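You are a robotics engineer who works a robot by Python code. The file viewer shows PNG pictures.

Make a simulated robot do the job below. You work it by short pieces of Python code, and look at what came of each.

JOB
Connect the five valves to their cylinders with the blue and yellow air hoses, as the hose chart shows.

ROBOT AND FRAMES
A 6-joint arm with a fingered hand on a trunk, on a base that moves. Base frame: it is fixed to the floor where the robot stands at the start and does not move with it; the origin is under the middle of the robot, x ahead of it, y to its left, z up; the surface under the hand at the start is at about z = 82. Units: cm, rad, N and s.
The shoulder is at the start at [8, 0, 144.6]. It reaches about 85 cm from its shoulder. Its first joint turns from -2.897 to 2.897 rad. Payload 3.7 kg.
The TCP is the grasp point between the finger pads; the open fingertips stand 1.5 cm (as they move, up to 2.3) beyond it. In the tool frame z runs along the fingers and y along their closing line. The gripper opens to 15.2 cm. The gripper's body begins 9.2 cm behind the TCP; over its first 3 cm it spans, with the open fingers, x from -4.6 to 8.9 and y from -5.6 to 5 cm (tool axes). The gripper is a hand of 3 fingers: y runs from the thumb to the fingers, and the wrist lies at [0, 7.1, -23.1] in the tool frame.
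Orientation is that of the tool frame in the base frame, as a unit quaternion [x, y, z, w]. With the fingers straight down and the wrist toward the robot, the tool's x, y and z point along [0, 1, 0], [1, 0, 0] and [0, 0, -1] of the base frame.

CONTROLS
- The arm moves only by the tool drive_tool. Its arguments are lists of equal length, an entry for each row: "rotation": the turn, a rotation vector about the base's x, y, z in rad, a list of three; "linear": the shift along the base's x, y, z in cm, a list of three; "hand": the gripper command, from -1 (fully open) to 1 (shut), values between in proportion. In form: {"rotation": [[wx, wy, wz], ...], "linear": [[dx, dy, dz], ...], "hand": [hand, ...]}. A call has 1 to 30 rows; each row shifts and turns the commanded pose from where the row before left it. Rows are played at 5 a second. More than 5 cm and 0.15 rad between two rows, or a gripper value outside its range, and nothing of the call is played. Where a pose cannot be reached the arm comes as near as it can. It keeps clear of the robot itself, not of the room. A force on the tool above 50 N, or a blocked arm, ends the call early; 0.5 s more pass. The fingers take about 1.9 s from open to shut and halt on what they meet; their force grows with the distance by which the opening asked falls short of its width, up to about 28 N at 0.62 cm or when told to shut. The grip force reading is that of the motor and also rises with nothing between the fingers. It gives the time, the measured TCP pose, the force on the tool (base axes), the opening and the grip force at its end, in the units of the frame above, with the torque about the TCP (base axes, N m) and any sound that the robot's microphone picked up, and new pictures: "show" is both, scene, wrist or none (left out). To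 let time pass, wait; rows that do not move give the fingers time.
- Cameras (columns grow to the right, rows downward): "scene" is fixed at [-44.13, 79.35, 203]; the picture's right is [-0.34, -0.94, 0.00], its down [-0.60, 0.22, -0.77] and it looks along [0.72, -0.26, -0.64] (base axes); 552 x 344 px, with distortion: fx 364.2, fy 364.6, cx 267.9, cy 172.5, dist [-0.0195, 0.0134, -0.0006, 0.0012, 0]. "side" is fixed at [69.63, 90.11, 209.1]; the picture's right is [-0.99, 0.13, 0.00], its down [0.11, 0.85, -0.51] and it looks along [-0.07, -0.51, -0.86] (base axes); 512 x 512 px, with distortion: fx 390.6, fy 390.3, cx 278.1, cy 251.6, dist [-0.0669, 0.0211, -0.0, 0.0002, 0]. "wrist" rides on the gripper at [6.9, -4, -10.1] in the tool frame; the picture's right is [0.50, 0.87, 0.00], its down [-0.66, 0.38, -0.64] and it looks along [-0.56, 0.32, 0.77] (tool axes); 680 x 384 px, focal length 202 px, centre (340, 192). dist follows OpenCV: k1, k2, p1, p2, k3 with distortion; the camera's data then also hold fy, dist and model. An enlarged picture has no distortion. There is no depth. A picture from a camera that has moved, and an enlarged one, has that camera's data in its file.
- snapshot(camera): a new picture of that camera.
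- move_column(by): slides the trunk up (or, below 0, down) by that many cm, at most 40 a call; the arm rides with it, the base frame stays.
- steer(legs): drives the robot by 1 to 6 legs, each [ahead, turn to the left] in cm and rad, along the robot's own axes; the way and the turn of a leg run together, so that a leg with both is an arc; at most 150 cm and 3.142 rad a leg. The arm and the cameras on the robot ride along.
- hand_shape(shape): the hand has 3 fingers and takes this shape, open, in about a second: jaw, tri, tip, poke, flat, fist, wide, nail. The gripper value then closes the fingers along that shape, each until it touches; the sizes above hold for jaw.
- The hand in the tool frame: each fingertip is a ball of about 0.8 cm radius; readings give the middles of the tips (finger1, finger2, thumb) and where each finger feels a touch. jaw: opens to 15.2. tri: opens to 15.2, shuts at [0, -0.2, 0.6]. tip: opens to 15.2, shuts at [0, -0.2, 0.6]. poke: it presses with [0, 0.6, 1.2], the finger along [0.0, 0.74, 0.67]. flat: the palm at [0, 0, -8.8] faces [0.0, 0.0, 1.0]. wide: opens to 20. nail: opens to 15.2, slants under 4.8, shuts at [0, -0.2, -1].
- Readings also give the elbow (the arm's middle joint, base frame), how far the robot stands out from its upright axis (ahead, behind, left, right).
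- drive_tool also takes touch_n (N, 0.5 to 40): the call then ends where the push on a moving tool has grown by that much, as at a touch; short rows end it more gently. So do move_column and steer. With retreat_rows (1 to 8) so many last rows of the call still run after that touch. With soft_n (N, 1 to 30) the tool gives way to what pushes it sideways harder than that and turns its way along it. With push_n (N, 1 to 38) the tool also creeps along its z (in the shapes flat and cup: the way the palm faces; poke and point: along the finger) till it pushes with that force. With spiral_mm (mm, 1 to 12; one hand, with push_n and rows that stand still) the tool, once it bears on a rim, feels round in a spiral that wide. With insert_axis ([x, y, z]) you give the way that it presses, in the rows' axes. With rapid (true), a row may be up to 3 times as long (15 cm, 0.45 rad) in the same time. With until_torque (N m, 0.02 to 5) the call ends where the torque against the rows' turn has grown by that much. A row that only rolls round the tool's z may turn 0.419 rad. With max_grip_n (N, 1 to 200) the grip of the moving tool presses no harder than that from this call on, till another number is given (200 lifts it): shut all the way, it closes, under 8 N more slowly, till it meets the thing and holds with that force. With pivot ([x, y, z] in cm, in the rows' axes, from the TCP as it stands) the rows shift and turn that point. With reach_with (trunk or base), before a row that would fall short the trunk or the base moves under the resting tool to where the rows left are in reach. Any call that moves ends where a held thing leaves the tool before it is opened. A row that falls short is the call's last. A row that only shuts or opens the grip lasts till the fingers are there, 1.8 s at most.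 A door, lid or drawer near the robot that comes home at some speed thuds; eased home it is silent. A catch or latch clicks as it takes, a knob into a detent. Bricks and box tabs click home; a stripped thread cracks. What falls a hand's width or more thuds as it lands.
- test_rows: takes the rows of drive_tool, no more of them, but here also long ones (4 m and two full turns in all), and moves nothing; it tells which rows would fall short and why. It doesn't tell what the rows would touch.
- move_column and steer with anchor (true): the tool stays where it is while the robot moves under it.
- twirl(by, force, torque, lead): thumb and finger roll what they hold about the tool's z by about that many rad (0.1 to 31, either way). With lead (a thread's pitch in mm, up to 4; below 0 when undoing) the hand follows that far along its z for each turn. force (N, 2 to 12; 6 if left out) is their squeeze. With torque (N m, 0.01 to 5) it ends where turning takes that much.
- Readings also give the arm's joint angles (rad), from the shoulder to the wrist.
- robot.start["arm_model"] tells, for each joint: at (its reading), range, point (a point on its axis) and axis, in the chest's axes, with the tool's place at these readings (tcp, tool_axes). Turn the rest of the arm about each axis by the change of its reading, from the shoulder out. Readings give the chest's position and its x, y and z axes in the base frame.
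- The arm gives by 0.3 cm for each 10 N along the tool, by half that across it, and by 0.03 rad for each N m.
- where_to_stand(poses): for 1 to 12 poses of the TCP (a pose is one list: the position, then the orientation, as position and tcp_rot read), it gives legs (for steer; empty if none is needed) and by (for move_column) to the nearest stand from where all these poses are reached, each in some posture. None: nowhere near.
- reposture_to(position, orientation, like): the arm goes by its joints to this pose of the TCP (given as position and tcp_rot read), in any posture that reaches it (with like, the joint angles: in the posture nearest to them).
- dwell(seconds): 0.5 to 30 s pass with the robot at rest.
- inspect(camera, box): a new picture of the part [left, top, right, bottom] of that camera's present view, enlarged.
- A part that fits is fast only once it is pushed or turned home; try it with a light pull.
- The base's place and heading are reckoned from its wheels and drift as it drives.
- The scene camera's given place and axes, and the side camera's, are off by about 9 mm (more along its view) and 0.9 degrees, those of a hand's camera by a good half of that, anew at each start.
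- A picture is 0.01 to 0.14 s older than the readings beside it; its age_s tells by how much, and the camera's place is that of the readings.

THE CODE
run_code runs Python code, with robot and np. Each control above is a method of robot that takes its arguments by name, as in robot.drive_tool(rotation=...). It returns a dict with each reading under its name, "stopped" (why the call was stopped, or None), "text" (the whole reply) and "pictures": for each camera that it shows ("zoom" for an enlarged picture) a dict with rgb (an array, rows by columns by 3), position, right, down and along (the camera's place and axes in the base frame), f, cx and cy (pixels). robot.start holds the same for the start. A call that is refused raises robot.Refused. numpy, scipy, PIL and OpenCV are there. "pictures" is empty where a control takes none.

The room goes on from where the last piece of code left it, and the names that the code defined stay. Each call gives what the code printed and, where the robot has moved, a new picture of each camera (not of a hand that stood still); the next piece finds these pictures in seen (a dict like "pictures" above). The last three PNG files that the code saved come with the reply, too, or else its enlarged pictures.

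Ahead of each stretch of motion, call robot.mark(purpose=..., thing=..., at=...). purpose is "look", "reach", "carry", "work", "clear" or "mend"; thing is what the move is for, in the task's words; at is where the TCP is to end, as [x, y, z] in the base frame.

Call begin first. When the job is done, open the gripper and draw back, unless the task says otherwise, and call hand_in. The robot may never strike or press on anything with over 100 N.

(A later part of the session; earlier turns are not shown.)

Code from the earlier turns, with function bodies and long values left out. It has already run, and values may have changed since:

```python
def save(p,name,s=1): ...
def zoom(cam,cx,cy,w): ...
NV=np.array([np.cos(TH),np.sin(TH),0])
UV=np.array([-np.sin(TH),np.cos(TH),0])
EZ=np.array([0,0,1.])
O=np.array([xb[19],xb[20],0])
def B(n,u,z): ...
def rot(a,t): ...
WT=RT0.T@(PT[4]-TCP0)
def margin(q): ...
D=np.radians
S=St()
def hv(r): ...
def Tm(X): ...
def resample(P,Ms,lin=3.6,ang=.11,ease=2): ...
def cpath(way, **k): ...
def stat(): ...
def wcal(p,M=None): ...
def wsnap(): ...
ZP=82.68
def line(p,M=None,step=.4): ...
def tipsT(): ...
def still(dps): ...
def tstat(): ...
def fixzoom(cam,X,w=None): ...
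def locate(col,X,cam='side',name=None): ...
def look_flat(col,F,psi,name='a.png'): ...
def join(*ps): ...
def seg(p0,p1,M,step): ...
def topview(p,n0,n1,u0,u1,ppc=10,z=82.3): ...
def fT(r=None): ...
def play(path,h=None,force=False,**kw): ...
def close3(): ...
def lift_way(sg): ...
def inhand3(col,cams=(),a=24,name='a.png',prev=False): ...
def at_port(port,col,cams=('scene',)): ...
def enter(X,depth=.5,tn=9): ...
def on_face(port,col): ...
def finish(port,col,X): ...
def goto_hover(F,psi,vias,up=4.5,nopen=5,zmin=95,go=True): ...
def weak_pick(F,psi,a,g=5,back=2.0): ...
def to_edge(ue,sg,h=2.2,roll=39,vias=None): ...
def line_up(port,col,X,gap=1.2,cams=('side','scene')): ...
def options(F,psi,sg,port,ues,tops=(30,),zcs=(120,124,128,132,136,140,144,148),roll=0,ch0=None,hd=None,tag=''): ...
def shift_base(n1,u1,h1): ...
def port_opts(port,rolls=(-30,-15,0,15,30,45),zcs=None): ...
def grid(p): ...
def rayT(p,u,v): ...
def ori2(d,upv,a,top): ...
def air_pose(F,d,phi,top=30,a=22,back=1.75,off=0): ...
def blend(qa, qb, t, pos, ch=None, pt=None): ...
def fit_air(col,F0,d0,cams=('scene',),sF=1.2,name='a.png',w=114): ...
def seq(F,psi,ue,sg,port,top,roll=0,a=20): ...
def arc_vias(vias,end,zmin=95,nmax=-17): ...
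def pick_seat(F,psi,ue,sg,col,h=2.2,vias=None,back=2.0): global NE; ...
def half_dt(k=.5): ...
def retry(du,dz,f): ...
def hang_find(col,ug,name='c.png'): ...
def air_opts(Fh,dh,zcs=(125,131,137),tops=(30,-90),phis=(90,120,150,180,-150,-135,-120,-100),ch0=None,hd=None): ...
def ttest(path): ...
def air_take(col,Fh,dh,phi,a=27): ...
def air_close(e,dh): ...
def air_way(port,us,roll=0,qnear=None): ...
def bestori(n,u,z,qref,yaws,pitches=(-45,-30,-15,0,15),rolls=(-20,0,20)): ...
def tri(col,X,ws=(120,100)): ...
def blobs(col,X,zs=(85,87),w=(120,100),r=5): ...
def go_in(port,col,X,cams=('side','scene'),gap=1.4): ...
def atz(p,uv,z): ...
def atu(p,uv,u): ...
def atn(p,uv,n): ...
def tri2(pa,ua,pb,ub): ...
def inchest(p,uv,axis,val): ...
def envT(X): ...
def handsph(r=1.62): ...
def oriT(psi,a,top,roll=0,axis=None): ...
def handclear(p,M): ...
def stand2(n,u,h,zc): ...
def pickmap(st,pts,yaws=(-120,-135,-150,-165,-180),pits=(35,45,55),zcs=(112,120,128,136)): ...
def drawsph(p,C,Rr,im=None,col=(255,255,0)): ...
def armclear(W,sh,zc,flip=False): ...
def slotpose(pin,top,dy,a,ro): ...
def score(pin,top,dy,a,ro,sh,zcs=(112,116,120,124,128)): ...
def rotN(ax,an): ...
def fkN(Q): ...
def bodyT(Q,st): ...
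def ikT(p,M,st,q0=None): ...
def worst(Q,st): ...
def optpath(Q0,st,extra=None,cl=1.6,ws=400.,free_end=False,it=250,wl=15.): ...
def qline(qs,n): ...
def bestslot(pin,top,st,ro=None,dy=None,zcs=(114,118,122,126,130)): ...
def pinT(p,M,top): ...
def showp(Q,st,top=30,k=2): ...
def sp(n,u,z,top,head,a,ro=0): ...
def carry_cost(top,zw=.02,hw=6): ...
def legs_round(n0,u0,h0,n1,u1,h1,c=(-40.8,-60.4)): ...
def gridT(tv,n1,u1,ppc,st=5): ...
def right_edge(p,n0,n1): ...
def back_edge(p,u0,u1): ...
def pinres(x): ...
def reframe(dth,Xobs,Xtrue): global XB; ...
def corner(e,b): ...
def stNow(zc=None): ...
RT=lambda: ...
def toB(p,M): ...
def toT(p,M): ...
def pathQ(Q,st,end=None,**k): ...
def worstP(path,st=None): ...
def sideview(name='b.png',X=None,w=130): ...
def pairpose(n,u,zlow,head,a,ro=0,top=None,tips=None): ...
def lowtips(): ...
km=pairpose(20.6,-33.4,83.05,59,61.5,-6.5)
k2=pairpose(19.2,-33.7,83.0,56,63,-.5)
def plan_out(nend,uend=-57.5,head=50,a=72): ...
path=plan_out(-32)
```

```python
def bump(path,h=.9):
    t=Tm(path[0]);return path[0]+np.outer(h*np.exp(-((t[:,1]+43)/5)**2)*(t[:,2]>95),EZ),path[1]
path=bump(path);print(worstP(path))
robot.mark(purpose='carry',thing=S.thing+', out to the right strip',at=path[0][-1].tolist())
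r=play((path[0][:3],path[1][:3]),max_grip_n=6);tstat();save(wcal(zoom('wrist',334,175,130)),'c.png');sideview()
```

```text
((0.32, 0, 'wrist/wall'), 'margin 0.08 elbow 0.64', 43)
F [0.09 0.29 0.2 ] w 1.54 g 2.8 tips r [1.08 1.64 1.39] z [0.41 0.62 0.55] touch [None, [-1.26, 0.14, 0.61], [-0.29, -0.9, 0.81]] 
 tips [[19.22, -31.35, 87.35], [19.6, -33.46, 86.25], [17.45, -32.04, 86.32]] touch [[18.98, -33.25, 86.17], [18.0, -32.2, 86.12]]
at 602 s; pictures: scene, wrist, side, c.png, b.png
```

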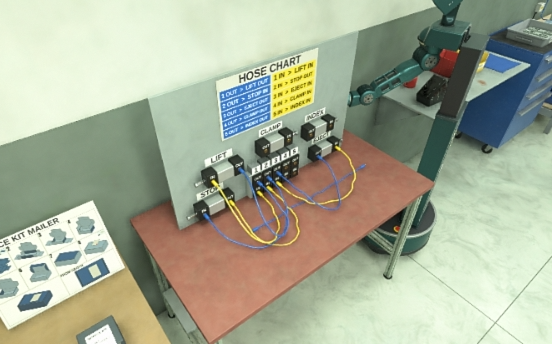

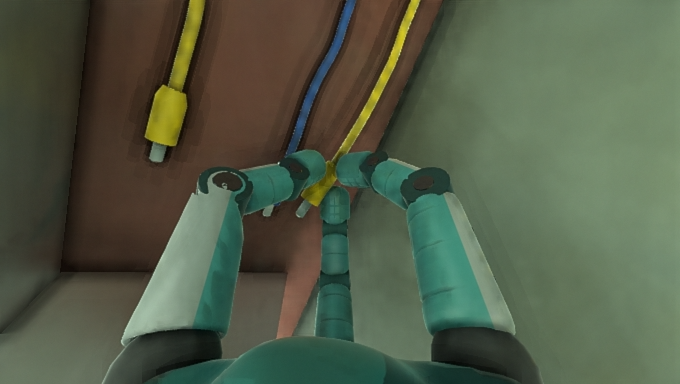

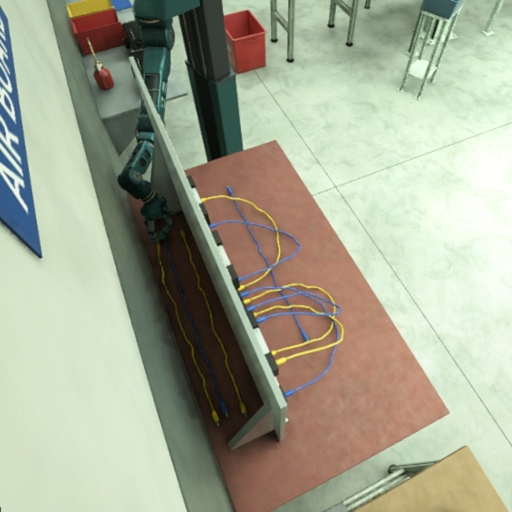

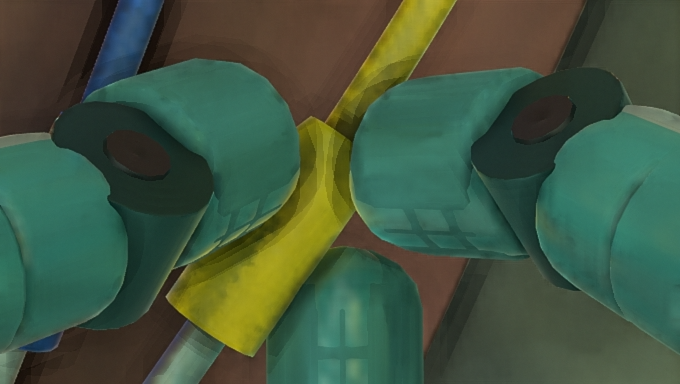

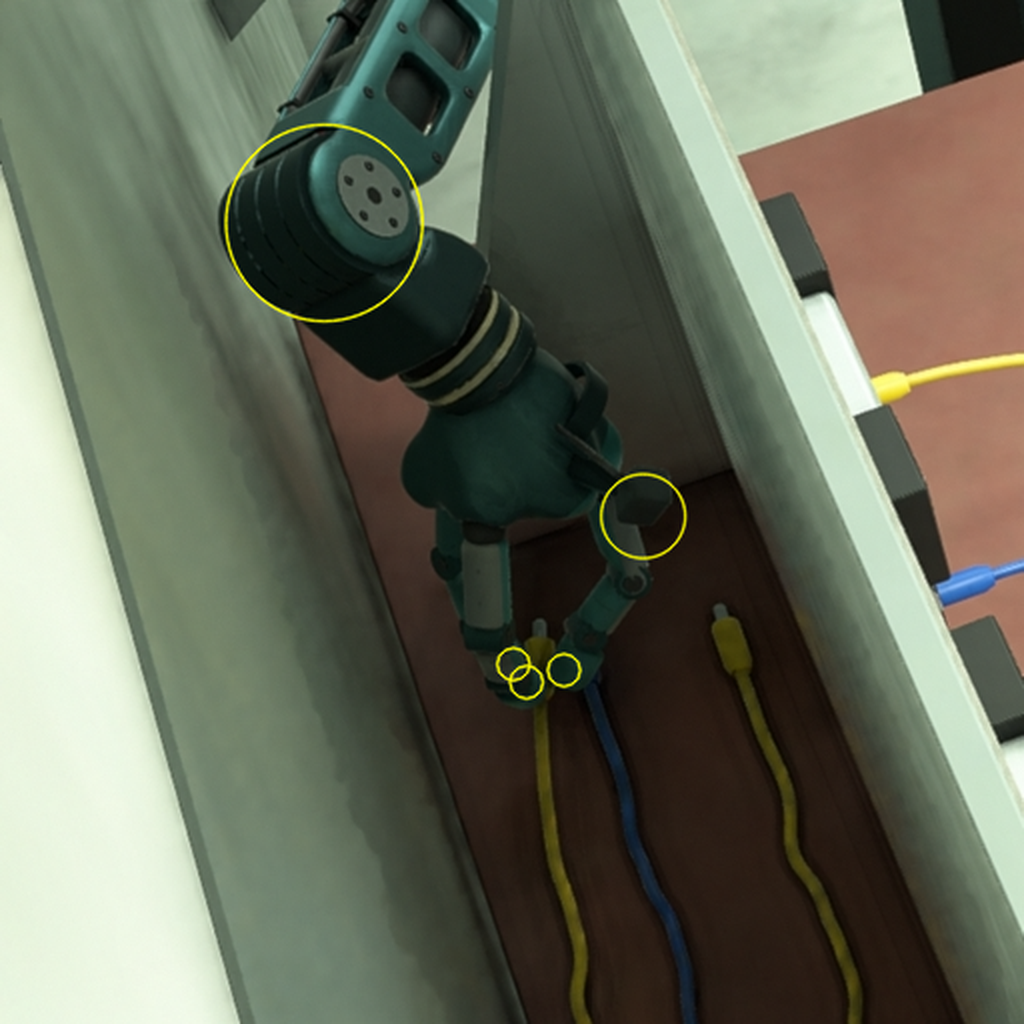

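```python
r=play((path[0][3:],path[1][3:]),max_grip_n=6);print(r['stopped']);stat();tstat()
def stripmap(name='b.png'):
    a=gridT(topview(fixzoom('side',B(-10,-47,82),190),-46,27,-67,-15,12,z=82.3),27,-15,12);save(a,name,1.2)
stripmap();save(wsnap(),'c.png',1.5)
```

```text
HEARD thud
STOP: stopped in row 5: the held thing left the tool; the commanded pose is now the measured one
stopped in row 5: the held thing left the tool; the commanded pose is now the measured one
T [ 20.07 -33.13  95.46] err [0. 0. 0.] 0.000 F [-0.41  0.02  1.  ] q [-0.7   0.81  1.24  0.59 -1.77  1.07] zc 128.01 tips r [1.08 1.08 1.07] z [0.41 0.42 0.45] grip 3.7 
F [-0.41  0.02  1.  ] w 1.27 g 3.7 tips r [1.08 1.08 1.07] z [0.41 0.42 0.45] touch None 
 tips [[20.68, -32.19, 95.77], [20.72, -33.82, 94.79], [19.21, -32.72, 94.79]] touch None
at 604 s; pictures: scene, wrist, side, b.png, c.png
```

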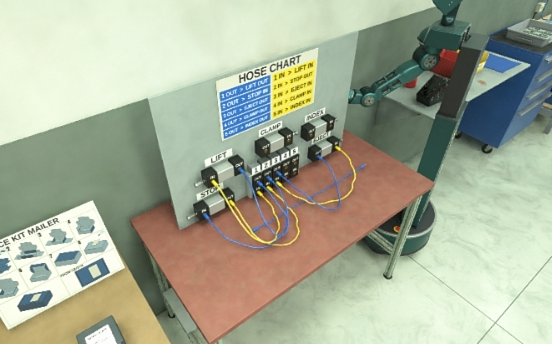

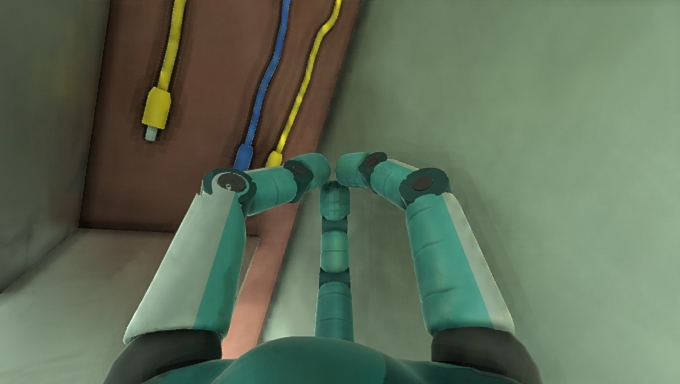

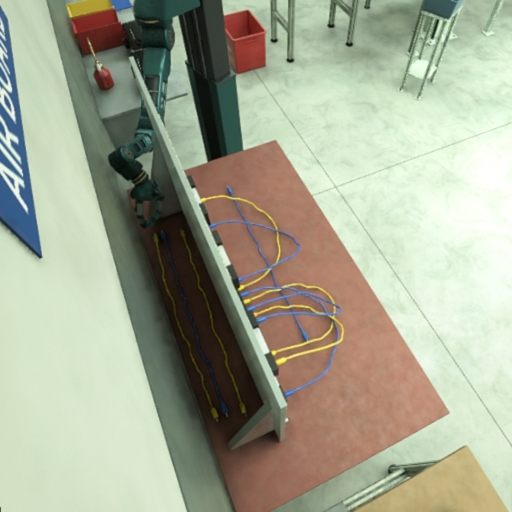

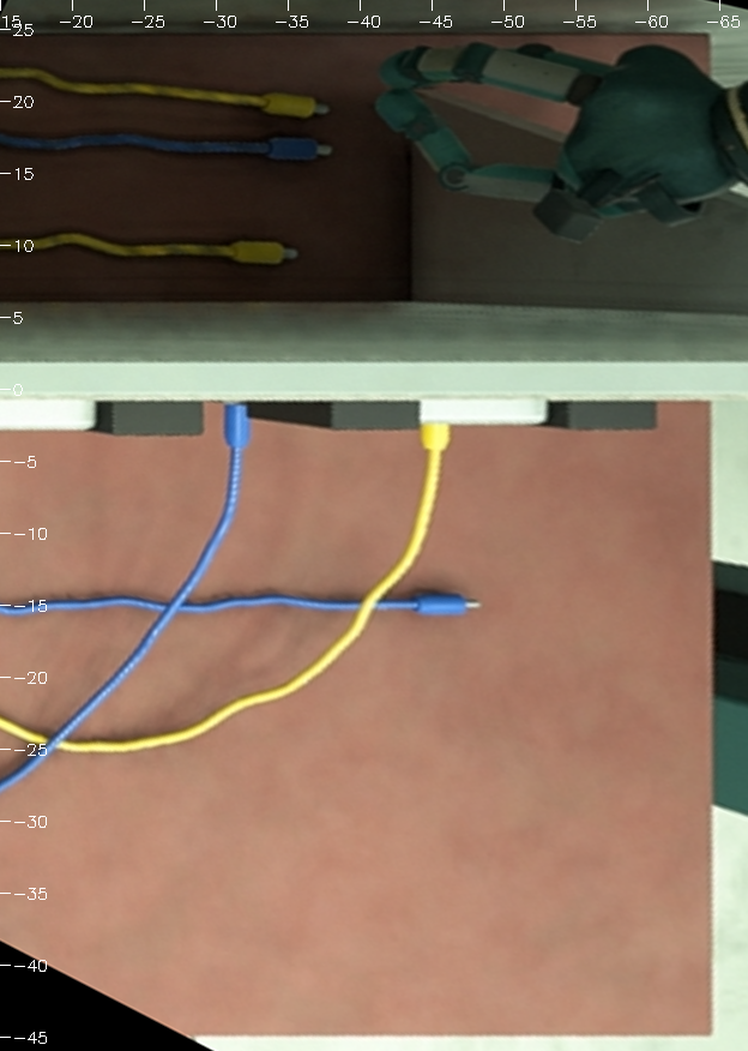

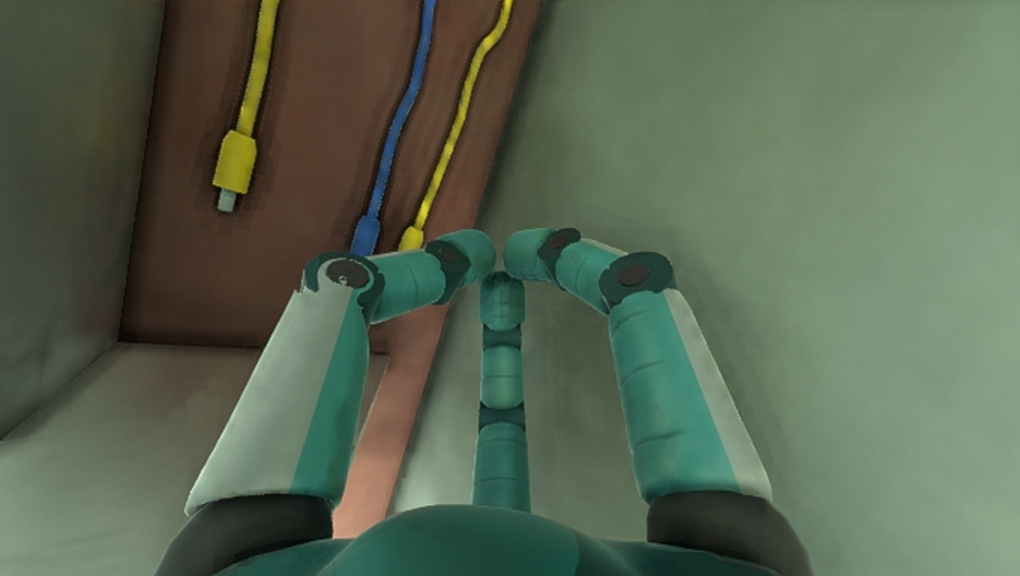

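```python
BK={}
for nm,col,X_ in(('yA','y',B(19.7,-35,82.7)),('bB','b',B(16.6,-35.3,82.7)),('yC','y',B(9.4,-32.5,82.7))): BK[nm]=locate(col,X_)
save(np.hstack([v[2] for v in BK.values()]),'a.png')
def vpose(n,u,z,yaw=-60,tn=0,tu=0):
    # upright hand, tips' centre at (n,u,z); yaw of tool y; tn: wrist leans to the panel, tu: wrist leans to the robot
    y=np.array([np.cos(D(yaw)),np.sin(D(yaw)),0]);zz=np.array([0,0,-1.]);M=np.c_[np.cross(y,zz),y,zz];M=rot(np.array([0,1.,0]),-D(tn))@rot(np.array([1.,0,0]),D(tu))@M
    return np.array([n,u,z])-M@[0,0,.6],M
HC,HR,HN=handsph(2.25);HR[HN.index('wrist')]=4.3;HR[HN.index('roll')]=3.7;HR[HN.index('palm')]=4.9
st=stNow();p_,M_=vpose(16,-34,83,-60,5,5);print((p_+M_@WT).round(1))
for yaw in(-50,-60,-70):
  for n in(9,10.5,12,13.5,15,16,17,18,19.2):
    s='yaw %d n %.1f: '%(yaw,n)
    q=ikT(*vpose(n,-34.5,83,yaw),st);s+=str(worst(q,st)[::2] if q is not None else None)+(' e%.2f q5 %.1f'%(q[2],q[5]) if q is not None else '')
    c=[(worst(q,st)[0]-.05*np.hypot(tn,tu),tn,tu,worst(q,st)) for tn in range(-16,13,2) for tu in(0,3,6,10) for q in [ikT(*vpose(n,-34.5,83.1,yaw,tn,tu),st)] if q is not None and q[2]>.45]
    print(s,'  best',max(c)[1:])
```

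```text
side F [ 19.57 -36.09] yaw -96.6 e 0.23
side F [ 16.65 -36.32] yaw -91.1 e 0.40
side F [  9.46 -33.91] yaw -92.4 e 0.23
[ 17.5 -42.2 106.2]
yaw -50 n 9.0: (-4.24, 'fore/gusset') e0.82 q5 2.0   best (-16, 6, (-0.44, 0, 'finger/panel'))
yaw -50 n 10.5: (-3.31, 'fore/gusset') e0.74 q5 1.9   best (-12, 10, (0.68, 0, 'finger/panel'))
yaw -50 n 12.0: (-2.06, 'fore/gusset') e0.65 q5 1.9   best (-8, 10, (1.0, 0, 'fore/gusset'))
yaw -50 n 13.5: (-0.93, 'fore/gusset') e0.52 q5 1.8   best (-4, 10, (1.11, 0, 'fore/gusset'))
yaw -50 n 15.0: None   best (0, 10, (1.17, 0, 'fore/gusset'))
yaw -50 n 16.0: None   best (2, 6, (0.91, 0, 'fore/gusset'))
yaw -50 n 17.0: None   best (4, 3, (0.85, 0, 'fore/gusset'))
yaw -50 n 18.0: None   best (6, 3, (0.72, 0, 'wrist/wall'))
yaw -50 n 19.2: None   best (12, 6, (0.21, 0, 'finger/wall'))
yaw -60 n 9.0: (-4.44, 'fore/gusset') e0.92 q5 2.2   best (-16, 6, (-0.09, 0, 'fore/gusset'))
yaw -60 n 10.5: (-3.57, 'fore/gusset') e0.86 q5 2.1   best (-14, 10, (0.74, 0, 'roll/gusset'))
yaw -60 n 12.0: (-2.89, 'fore/gusset') e0.79 q5 2.1   best (-10, 10, (0.91, 0, 'roll/gusset'))
yaw -60 n 13.5: (-1.57, 'fore/gusset') e0.71 q5 2.0   best (-6, 10, (1.06, 0, 'fore/gusset'))
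yaw -60 n 15.0: (-0.39, 'fore/gusset') e0.60 q5 2.0   best (-2, 10, (1.12, 0, 'fore/gusset'))
yaw -60 n 16.0: (0.45, 'fore/gusset') e0.50 q5 1.9   best (0, 10, (1.27, 0, 'wrist/wall'))
yaw -60 n 17.0: (0.27, 'wrist/wall') e0.29 q5 1.8   best (2, 6, (1.07, 0, 'wrist/wall'))
yaw -60 n 18.0: None   best (4, 0, (0.52, 0, 'finger/wall'))
yaw -60 n 19.2: None   best (10, 3, (-0.1, 0, 'finger/wall'))
yaw -70 n 9.0: (-4.82, 'fore/gusset') e1.00 q5 2.4   best (-16, 6, (-0.84, 0, 'fore/gusset'))
yaw -70 n 10.5: (-4.61, 'fore/gusset') e0.95 q5 2.3   best (-16, 10, (0.62, 0, 'roll/gusset'))
yaw -70 n 12.0: (-3.24, 'fore/gusset') e0.89 q5 2.3   best (-14, 10, (1.08, 0, 'roll/gusset'))
yaw -70 n 13.5: (-2.42, 'fore/gusset') e0.82 q5 2.2   best (-10, 6, (0.96, 0, 'wrist/wall'))
yaw -70 n 15.0: (-1.2, 'fore/gusset') e0.74 q5 2.2   best (-6, 3, (0.94, 0, 'fore/gusset'))
yaw -70 n 16.0: (-0.31, 'fore/gusset') e0.68 q5 2.2   best (-2, 10, (1.13, 0, 'cam/wall'))
yaw -70 n 17.0: (0.45, 'fore/gusset') e0.60 q5 2.1   best (0, 0, (0.46, 0, 'fore/gusset'))
yaw -70 n 18.0: (-0.43, 'cam/wall') e0.49 q5 2.1   best (4, 6, (0.43, 0, 'cam/wall'))
yaw -70 n 19.2: None   best (8, 3, (-0.22, 0, 'finger/wall'))
at 604 s; pictures: a.png
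```

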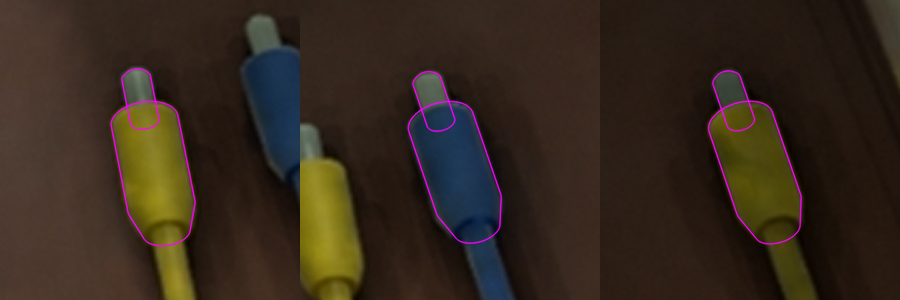

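```python
for (n,u) in((12,-57),(0,-57),(-14,-57),(-22,-57),(-30,-57),(-36,-57)):
    s='%s: '%((n,u),)
    for yaw in(-90,-75,-60,-45,-30,-15):
        q=ikT(*vpose(n,u,83.3,yaw),st);s+='| %d: m%.2f q4 %.1f q5 %.1f c%.1f '%(yaw-30,margin(q),q[4],q[5],worst(q,st)[0])
    print(s)
for pose in((19.25,-34.7,83.4,-55,12,4),(18.9,-34.7,83.3,-56,9.5,3.5),(18.3,-34.7,83.25,-58,6.5,3),(17.4,-34.7,83.15,-60,3,2),(16.5,-34.7,83.05,-62,0,1.5)):
    q=ikT(*vpose(*pose),st);print(pose,worst(q,st),q.round(2))
```

```text
(12, -57): | -120: m0.41 q4 -1.6 q5 2.6 c3.6 | -105: m0.30 q4 -1.7 q5 2.4 c3.4 | -90: m0.18 q4 -1.8 q5 2.2 c1.9 | -75: m0.04 q4 -2.0 q5 2.0 c1.0 | -60: m-0.09 q4 -2.1 q5 1.8 c0.7 | -45: m-0.23 q4 -2.2 q5 1.6 c1.0 
(0, -57): | -120: m0.13 q4 -1.6 q5 2.9 c1.1 | -105: m0.37 q4 -1.6 q5 2.6 c-1.1 | -90: m0.27 q4 -1.7 q5 2.4 c-1.7 | -75: m0.14 q4 -1.9 q5 2.2 c0.4 | -60: m0.01 q4 -2.0 q5 2.0 c2.7 | -45: m-0.13 q4 -2.1 q5 1.8 c1.7 
(-14, -57): | -120: m0.02 q4 -1.5 q5 -3.0 c3.8 | -105: m-0.03 q4 -1.5 q5 3.0 c3.8 | -90: m0.22 q4 -1.6 q5 2.8 c3.8 | -75: m0.34 q4 -1.7 q5 2.5 c3.8 | -60: m0.22 q4 -1.8 q5 2.3 c3.8 | -45: m0.09 q4 -1.9 q5 2.1 c3.8 
(-22, -57): | -120: m0.24 q4 -1.6 q5 -2.8 c3.8 | -105: m-0.02 q4 -1.5 q5 -3.0 c3.8 | -90: m-0.00 q4 -1.5 q5 3.0 c3.8 | -75: m0.25 q4 -1.6 q5 2.7 c3.8 | -60: m0.34 q4 -1.7 q5 2.5 c3.8 | -45: m0.22 q4 -1.8 q5 2.3 c3.8 
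(-30, -57): | -120: m0.41 q4 -1.6 q5 -2.6 c3.2 | -105: m0.17 q4 -1.5 q5 -2.8 c3.8 | -90: m-0.08 q4 -1.5 q5 -3.1 c3.8 | -75: m0.07 q4 -1.5 q5 2.9 c3.8 | -60: m0.32 q4 -1.6 q5 2.7 c3.8 | -45: m0.35 q4 -1.7 q5 2.5 c3.8 
(-36, -57): | -120: m0.41 q4 -1.6 q5 -2.5 c1.0 | -105: m0.29 q4 -1.5 q5 -2.7 c1.7 | -90: m0.04 q4 -1.5 q5 -3.0 c2.5 | -75: m-0.05 q4 -1.5 q5 3.1 c3.4 | -60: m0.21 q4 -1.5 q5 2.8 c3.8 | -45: m0.44 q4 -1.6 q5 2.5 c3.8 
(19.25, -34.7, 83.4, -55, 12, 4) (-0.1, 0, 'fore/gusset') [-0.74  0.85  0.8   0.52 -1.24  1.85]
(18.9, -34.7, 83.3, -56, 9.5, 3.5) (0.17, 0, 'finger/wall') [-0.74  0.88  0.75  0.55 -1.23  1.87]
(18.3, -34.7, 83.25, -58, 6.5, 3) (0.46, 0, 'finger/wall') [-0.73  0.89  0.71  0.59 -1.22  1.9 ]
(17.4, -34.7, 83.15, -60, 3, 2) (0.84, 0, 'fore/gusset') [-0.73  0.92  0.65  0.62 -1.21  1.94]
(16.5, -34.7, 83.05, -62, 0, 1.5) (0.86, 0, 'fore/gusset') [-0.73  0.93  0.62  0.65 -1.2   1.97]
at 604 s; pictures: none, as the robot has not moved
```

```python
HC,HR,HN=handsph(2.1);HR[HN.index('wrist')]=4.3;HR[HN.index('roll')]=3.7;HR[HN.index('palm')]=4.9
qh=ikT(*vpose(19.1,-34.7,85.6,-55,11,4),st);print(worst(qh,st))
Q=optpath(qline([S.q,qh],13),st,cl=1.3,ws=200.);print([worst(q,st)[0] for q in Q])
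path=pathQ(Q,st,lin=1.6,ang=.08);print(worstP(path),Tm(path[0]).round(1).tolist())
robot.mark(purpose='mend',thing=S.thing,at=path[0][-1].tolist())
play(path,hv(2.1));stat();print(tipsT().round(2).tolist());sideview()
Fw,pw=look_flat('y',BK['yA'][0],BK['yA'][1]);save(S.wp,'c.png',2)
```

```text
(0.22, 0, 'finger/wall')
[1.28, 1.38, 1.5, 1.66, 1.71, 1.71, 1.71, 1.71, 1.72, 1.63, 1.37, 1.0, 0.22]
((0.23, 14, 'finger/wall'), 'margin 0.24 elbow 0.87', 15) [[20.0, -33.1, 95.2], [19.7, -33.2, 94.7], [19.3, -33.3, 94.0], [18.9, -33.4, 93.2], [18.6, -33.5, 92.5], [18.2, -33.7, 91.8], [17.9, -33.8, 91.2], [17.7, -34.0, 90.5], [17.5, -34.1, 89.8], [17.4, -34.3, 89.1], [17.5, -34.4, 88.4], [17.7, -34.5, 87.7], [18.2, -34.6, 86.9], [18.7, -34.7, 86.4], [19.0, -34.7, 86.2]]
T [ 19.12 -34.98  86.13] err [ 0.2  -0.2  -0.06] 0.002 F [-0.58 -0.55  1.1 ] q [-0.74  0.86  0.88  0.53 -1.32  1.89] zc 127.95 tips r [2.15 2.19 2.1 ] z [0.56 0.63 0.59] grip 0.0 
[[21.32, -34.69, 86.01], [18.35, -36.9, 85.2], [17.97, -33.26, 85.43]]
flat [ 19.48 -35.89] yaw -97.0 shift [-0.09  0.21] inl 123 e 0.55
at 607 s; pictures: scene, wrist, side, b.png, a.png, c.png
```

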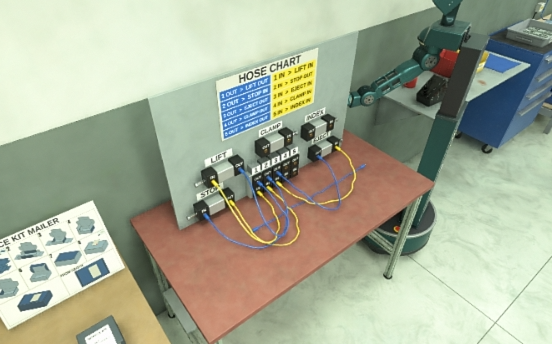

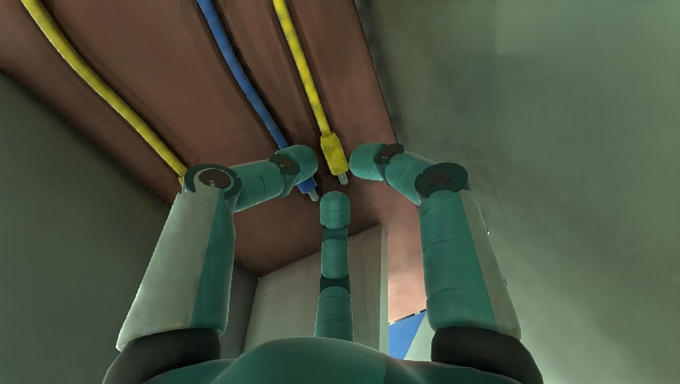

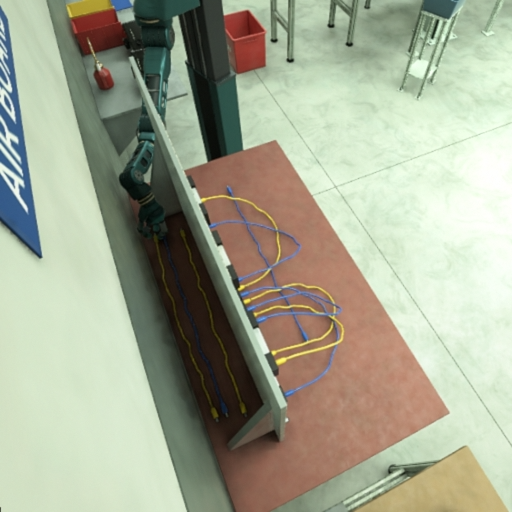

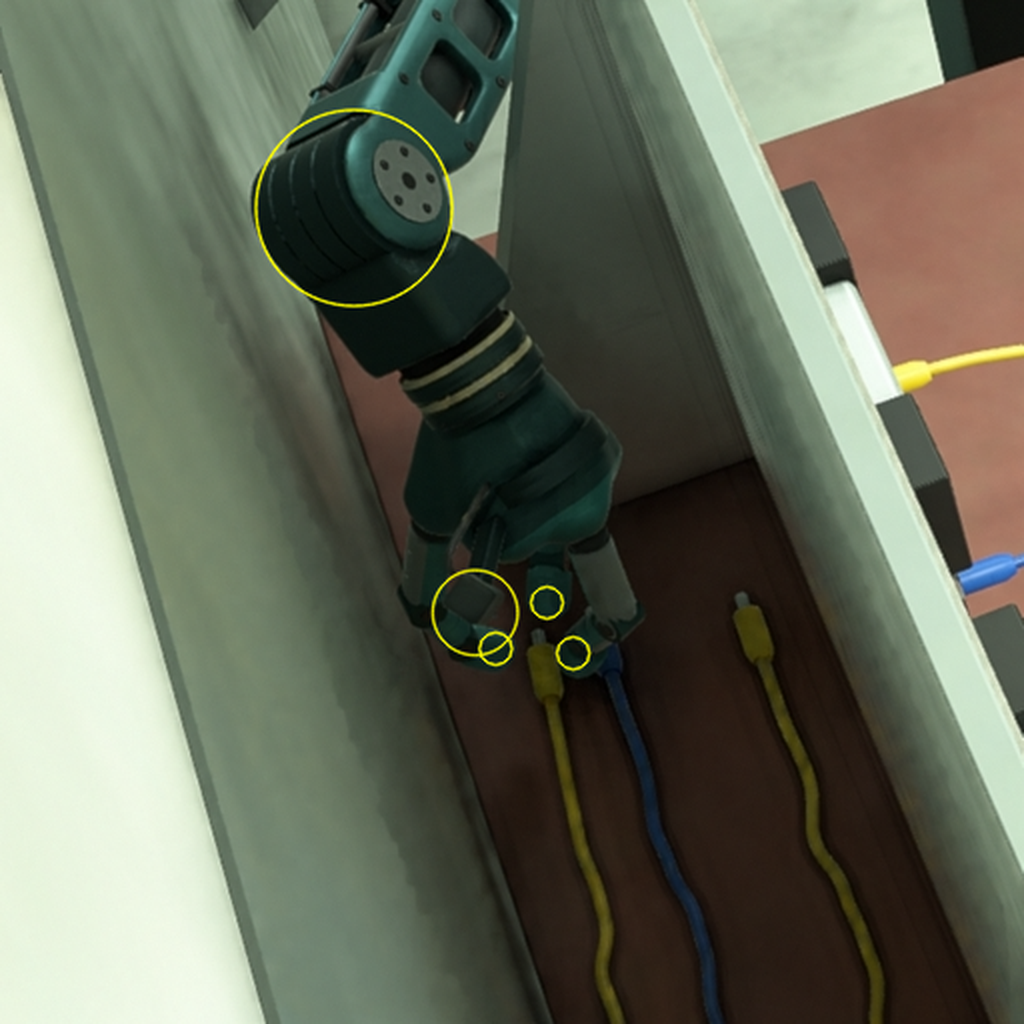

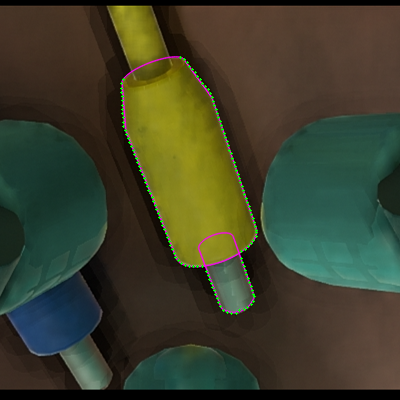

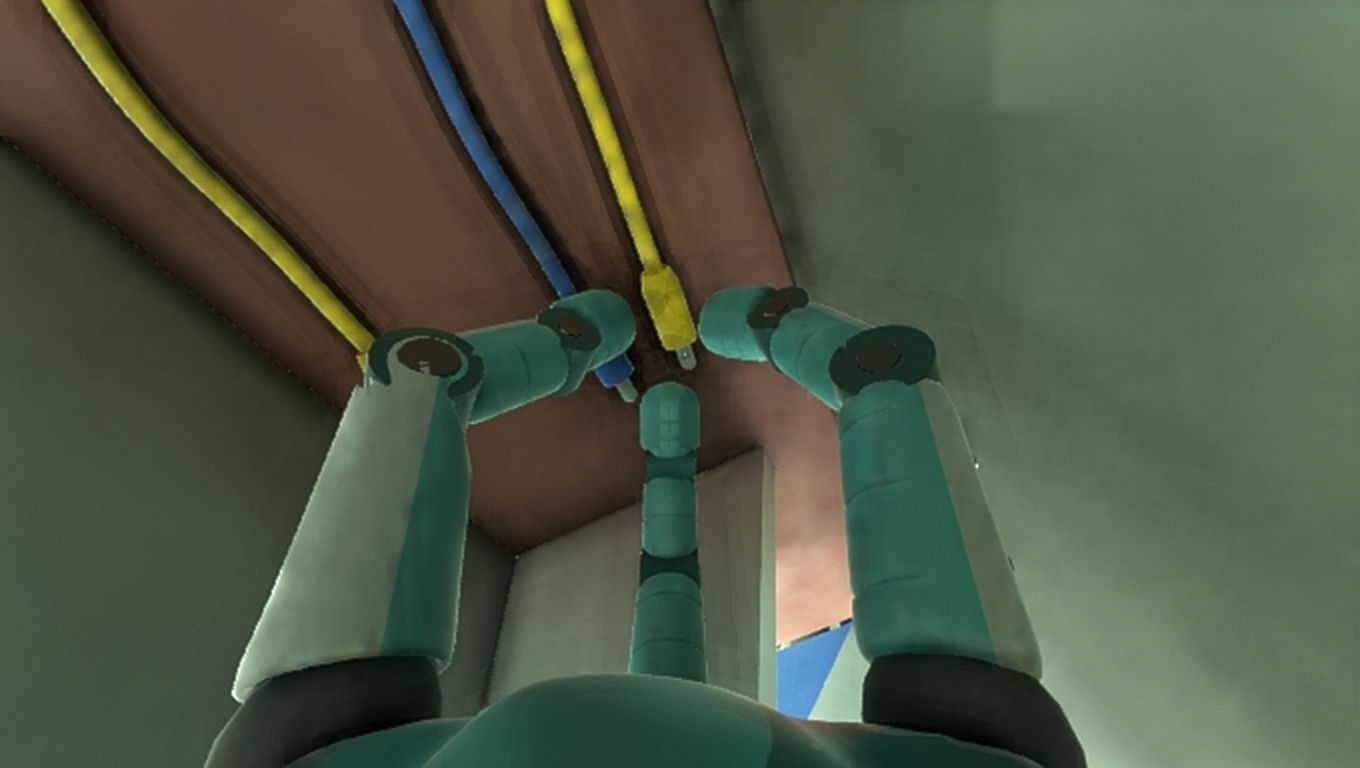

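```python
def vposeT(n,u,zlow,yaw,tn,tu):
    p,M=vpose(0,0,0,yaw,tn,tu);w=S.tips@M.T;p=np.array([n,u,0.])-w.mean(0);p[2]=zlow-w[:,2].min();return toB(p,M)
off=(S.cp-S.p)*[1,1,0]
k0=vposeT(19.2,-34.55,84.1,-55,11,4);k1=vposeT(19.2,-34.55,82.6,-55,11,4)
path=join(line(k0[0]+off,k0[1],.6),seg(k0[0]+off,k1[0]+off,k0[1],.3));print(worstP(path))
r=play(path,touch_n=3.5);print(bool(r['stopped']),fT().round(1),tipsT().round(2).tolist(),S.r.get('touch'))
zt=tipsT()[:,2].min()
if r['stopped'] and zt<83.2:
    way=[vposeT(18.85,-34.55,zt+.1,-56,8.5,3),vposeT(18.1,-34.6,zt+.1,-58,5.5,2.2),vposeT(17.3,-34.65,zt+.1,-60,2.4,1.5),vposeT(16.5,-34.7,zt+.06,-62,0,1.)]
    path=cpath(way,lin=.5,ang=.035,ease=1);print(worstP(path));robot.mark(purpose='work',thing=S.thing,at=way[-1][0].tolist())
    play(path);print(fT().round(1),tipsT().round(2).tolist(),S.r.get('touch'))
    Fw,pw=look_flat('y',B(16.9,-36.1,ZP),D(-100));save(S.wp,'c.png',2)
```

```text
((-0.07, 7, 'fore/gusset'), 'margin 0.67 elbow 0.70', 8)
True [0.4 0.7 1.5] [[21.18, -34.02, 83.77], [18.26, -36.11, 83.04], [17.84, -32.59, 83.19]] [None, [-1.92, 0.56, 1.62], None]
((0.19, 0, 'finger/wall'), 'margin 0.53 elbow 0.56', 8)
[ 0.8 -0.1  0.2] [[18.72, -34.99, 82.98], [15.37, -36.74, 83.01], [15.57, -33.02, 83.08]] None
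flat [ 16.96 -35.8 ] yaw -104.9 shift [0.06 0.3 ] inl 71 e 0.98
at 612 s; pictures: scene, wrist, side, a.png, c.png
```

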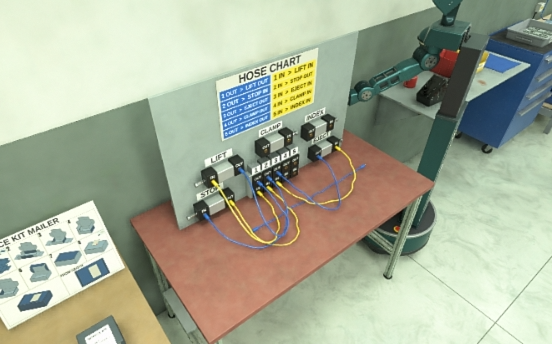

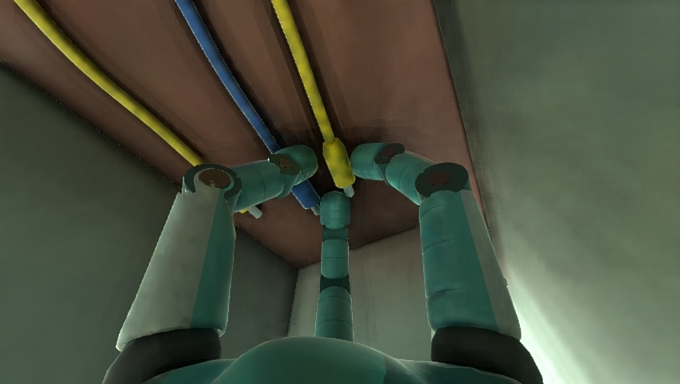

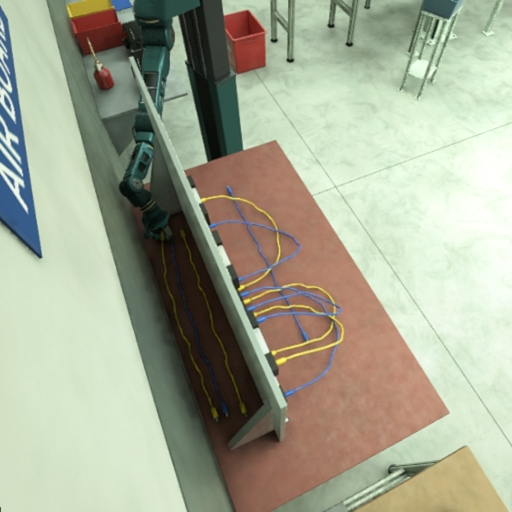

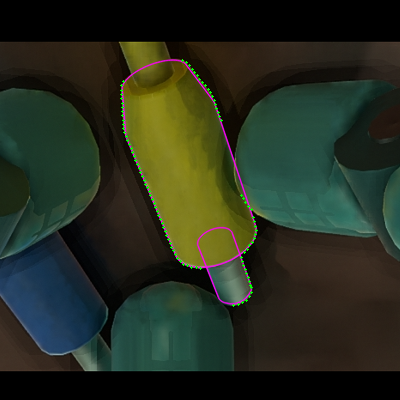

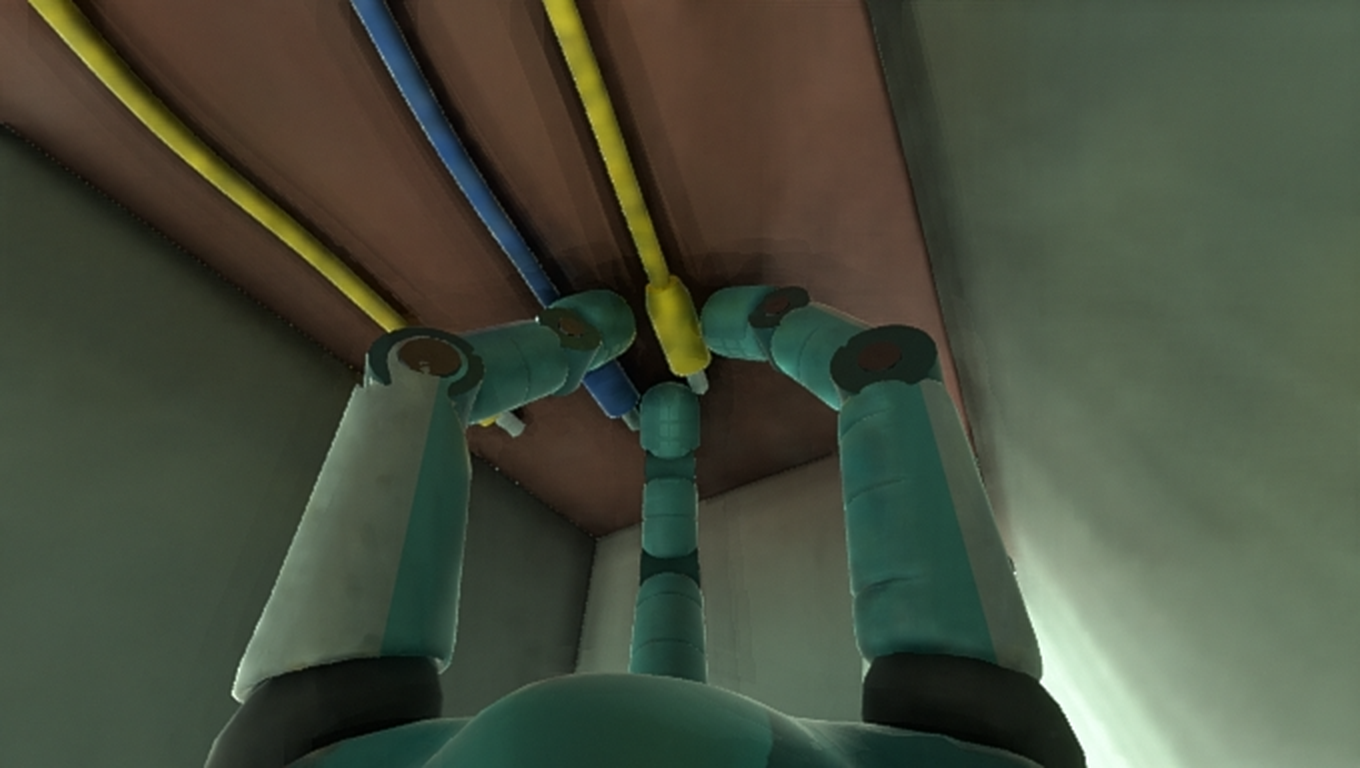

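```python
r=play(still([.25*UV+.12*NV,.22*UV+.1*NV-.05*EZ,-.12*EZ,-.12*EZ,-.12*EZ]),touch_n=3.5);print(bool(r['stopped']),fT().round(1),tipsT().round(2).tolist(),S.r.get('touch'))
r=play(still([0*EZ]*4),hv(1.3),max_grip_n=7);tstat()
Fw,pw=look_flat('y',B(17.,-35.8,ZP),D(-95));save(wcal(zoom('wrist',334,175,130)),'c.png')
```

```text
True [-0.1  0.1  1.6] [[18.83, -34.45, 83.06], [15.69, -36.15, 83.06], [15.73, -32.61, 83.08]] [None, [-1.45, 1.31, 1.62], None]
F [-0.41  0.02  0.  ] w 1.91 g 6.9 tips r [1.78 1.53 1.33] z [0.43 0.5  0.33] touch [[1.09, 0.49, 0.6], [-0.78, 0.55, 0.57], [0.5, -0.86, 0.56]] 
 tips [[18.55, -34.35, 83.14], [15.98, -35.61, 83.06], [16.17, -33.11, 83.25]] touch [[17.97, -34.22, 82.97], [16.34, -35.15, 82.99], [16.82, -33.3, 83.02]]
flat [ 16.96 -35.4 ] yaw -103.5 shift [-0.04  0.4 ] inl 53 e 1.06
at 615 s; pictures: scene, wrist, side, a.png, c.png
```

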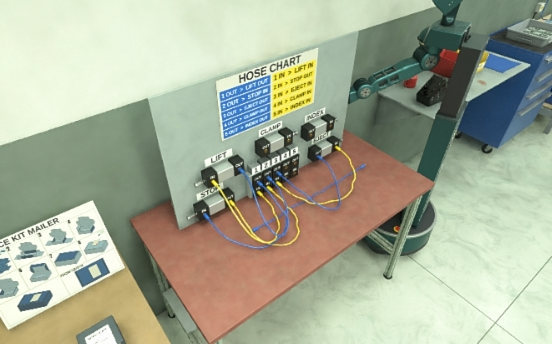

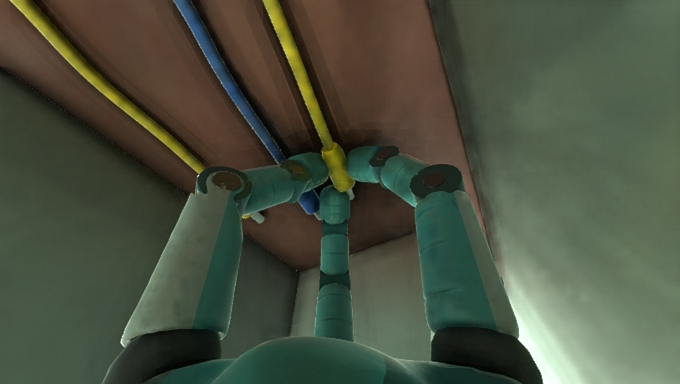

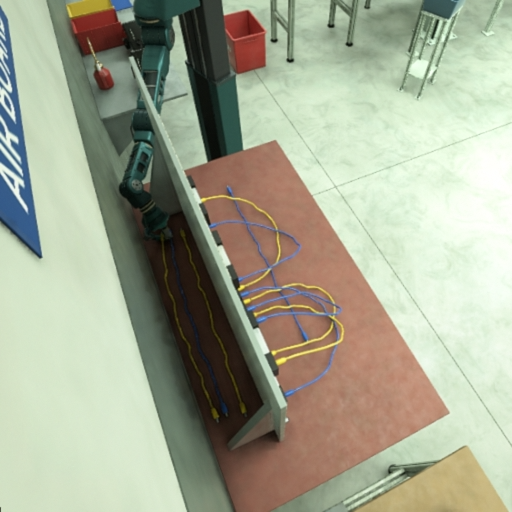

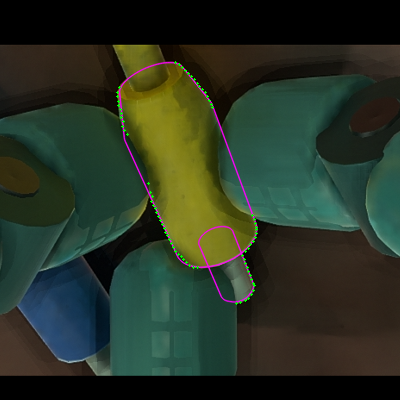

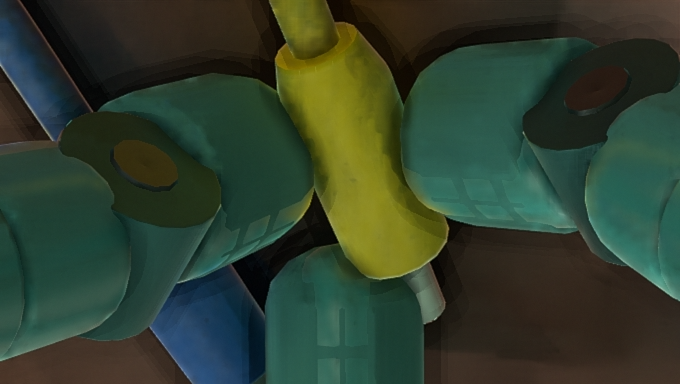

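```python
from scipy.interpolate import CubicSpline
def plan_out3(nend,uend,yawend,psi0,zw=.008):
    st=stNow();M0=toT(S.cp,S.cM)[1];dt_=M0.T@np.array([np.cos(psi0),np.sin(psi0),0]);lat=M0.T@np.array([-np.sin(psi0),np.cos(psi0),0])
    def ex(p,M,Q):
        c0=p+M@np.array([0,0,.6]);h=c0[:,2]-83;d=M@dt_;el=np.arcsin(np.clip(d[:,2],-1,1));hd=np.arctan2(d[:,1],d[:,0]);want=D(np.minimum(35,2.6*np.maximum(h-1,0)))
        wh=np.interp(c0[:,0],[-20,5,16],D(np.array([-95,-125,-100.])))
        return zw*(h-1)**2+np.maximum(1.0-h,0)**2*3+10*(el-want)**2+1.5*(hd-wh)**2+6*(M@lat)[:,2]**2+.3*np.maximum(-60.5-c0[:,1],0)**2
    q0=ikT(*toT(S.cp+.9*EZ,S.cM),st,S.q);qd=ikT(*vpose(nend,uend,83.9,yawend),st)
    qs_=[q0,ikT(*vpose(17,-36,97,-62,0,-8),st),ikT(*vpose(18,-47,103,-62,0,-15),st),ikT(*vpose(16,-58,92,-75,0,0),st),ikT(*vpose(0,-60,84,-75),st),qd]
    Q=optpath(qline(qs_,37),st,extra=ex,ws=400.,it=700,wl=8,cl=1.7);p,M,dd=bodyT(Q,st)
    for i in list(range(0,36,3))+[36]:
        d=M[i]@dt_;print(i,(p[i]+M[i]@[0,0,.6]).round(1),'plug head %.0f elev %.0f roll %.0f'%(np.degrees(np.arctan2(d[1],d[0])),np.degrees(np.arcsin(d[2])),np.degrees(np.arcsin((M[i]@lat)[2]))),Q[i].round(2),worst(Q[i],st)[::2])
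    p,M,_=bodyT(CubicSpline(np.linspace(0,1,len(Q)),Q)(np.linspace(0,1,160)),st);P=np.vstack([S.cp,O+p@RT().T]);Ms=np.concatenate([[S.cM],RT()@M]);P[-12:]-=np.outer(np.linspace(0,.65,12),EZ)
    path=resample(P,Ms,lin=2.4,ang=.07,ease=3);print(worstP(path),ttest(path));return path
HC,HR,HN=handsph(1.7);HR[HN.index('wrist')]=4.3;HR[HN.index('roll')]=3.7;HR[HN.index('palm')]=4.9
path=plan_out3(-29,-57,-43,D(-103))
```

```text
0 [ 16.8 -34.4  84. ] plug head -103 elev -0 roll -0 [-0.73  0.98  0.57  0.64 -1.2   1.98] (0.73, 'wrist/wall')
3 [ 16.3 -35.7  88.4] plug head -101 elev 7 roll 2 [-0.75  1.04  0.62  0.53 -1.39  2.1 ] (1.25, 'fore/gusset')
6 [ 15.8 -37.4  89.9] plug head -102 elev 12 roll 2 [-0.76  1.05  0.66  0.49 -1.49  2.17] (1.43, 'fore/gusset')
9 [ 16.2 -37.5  93.4] plug head -101 elev 11 roll 3 [-0.76  1.06  0.78  0.48 -1.61  2.21] (1.51, 'fore/panel')
12 [ 17.7 -38.7 100.2] plug head -100 elev 5 roll 7 [-0.73  1.01  1.15  0.49 -1.82  2.25] (1.19, 'finger/gusset')
15 [ 18.3 -45.6  99.4] plug head -109 elev -3 roll 9 [-0.65  0.74  1.71  0.49 -1.91  2.38] (1.09, 'finger/wall')
18 [ 15.  -56.4  90.8] plug head -120 elev 0 roll 7 [-0.57  0.37  2.06  0.45 -1.9   2.49] (2.67, 'cam/wall')
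21 [  7.9 -60.5  85.7] plug head -123 elev 4 roll 3 [-0.63  0.12  2.2   0.43 -1.82  2.58] (3.7, 'finger/panel')
24 [  1.  -60.3  84.5] plug head -119 elev 3 roll 1 [-0.8   0.    2.28  0.41 -1.73  2.65] (2.41, 'cam/panel')
27 [ -5.8 -59.1  84.3] plug head -111 elev 1 roll -0 [-1.03 -0.04  2.31  0.37 -1.66  2.72] (3.21, 'cam/panel')
30 [-13.1 -57.7  84.2] plug head -102 elev 1 roll -1 [-1.28 -0.01  2.28  0.32 -1.62  2.78] (4.65, 'finger/table')
33 [-20.8 -56.8  84.1] plug head -93 elev 1 roll -1 [-1.53  0.05  2.2   0.27 -1.58  2.84] (4.55, 'finger/table')
36 [-29.  -57.   83.9] plug head -84 elev 1 roll 0 [-1.77  0.14  2.07  0.2  -1.54  2.89] (4.4, 'finger/table')
((0.33, 15, 'finger/gusset'), 'margin 0.10 elbow 0.54', 41) every row is in reach
at 615 s; pictures: scene, wrist, side
```

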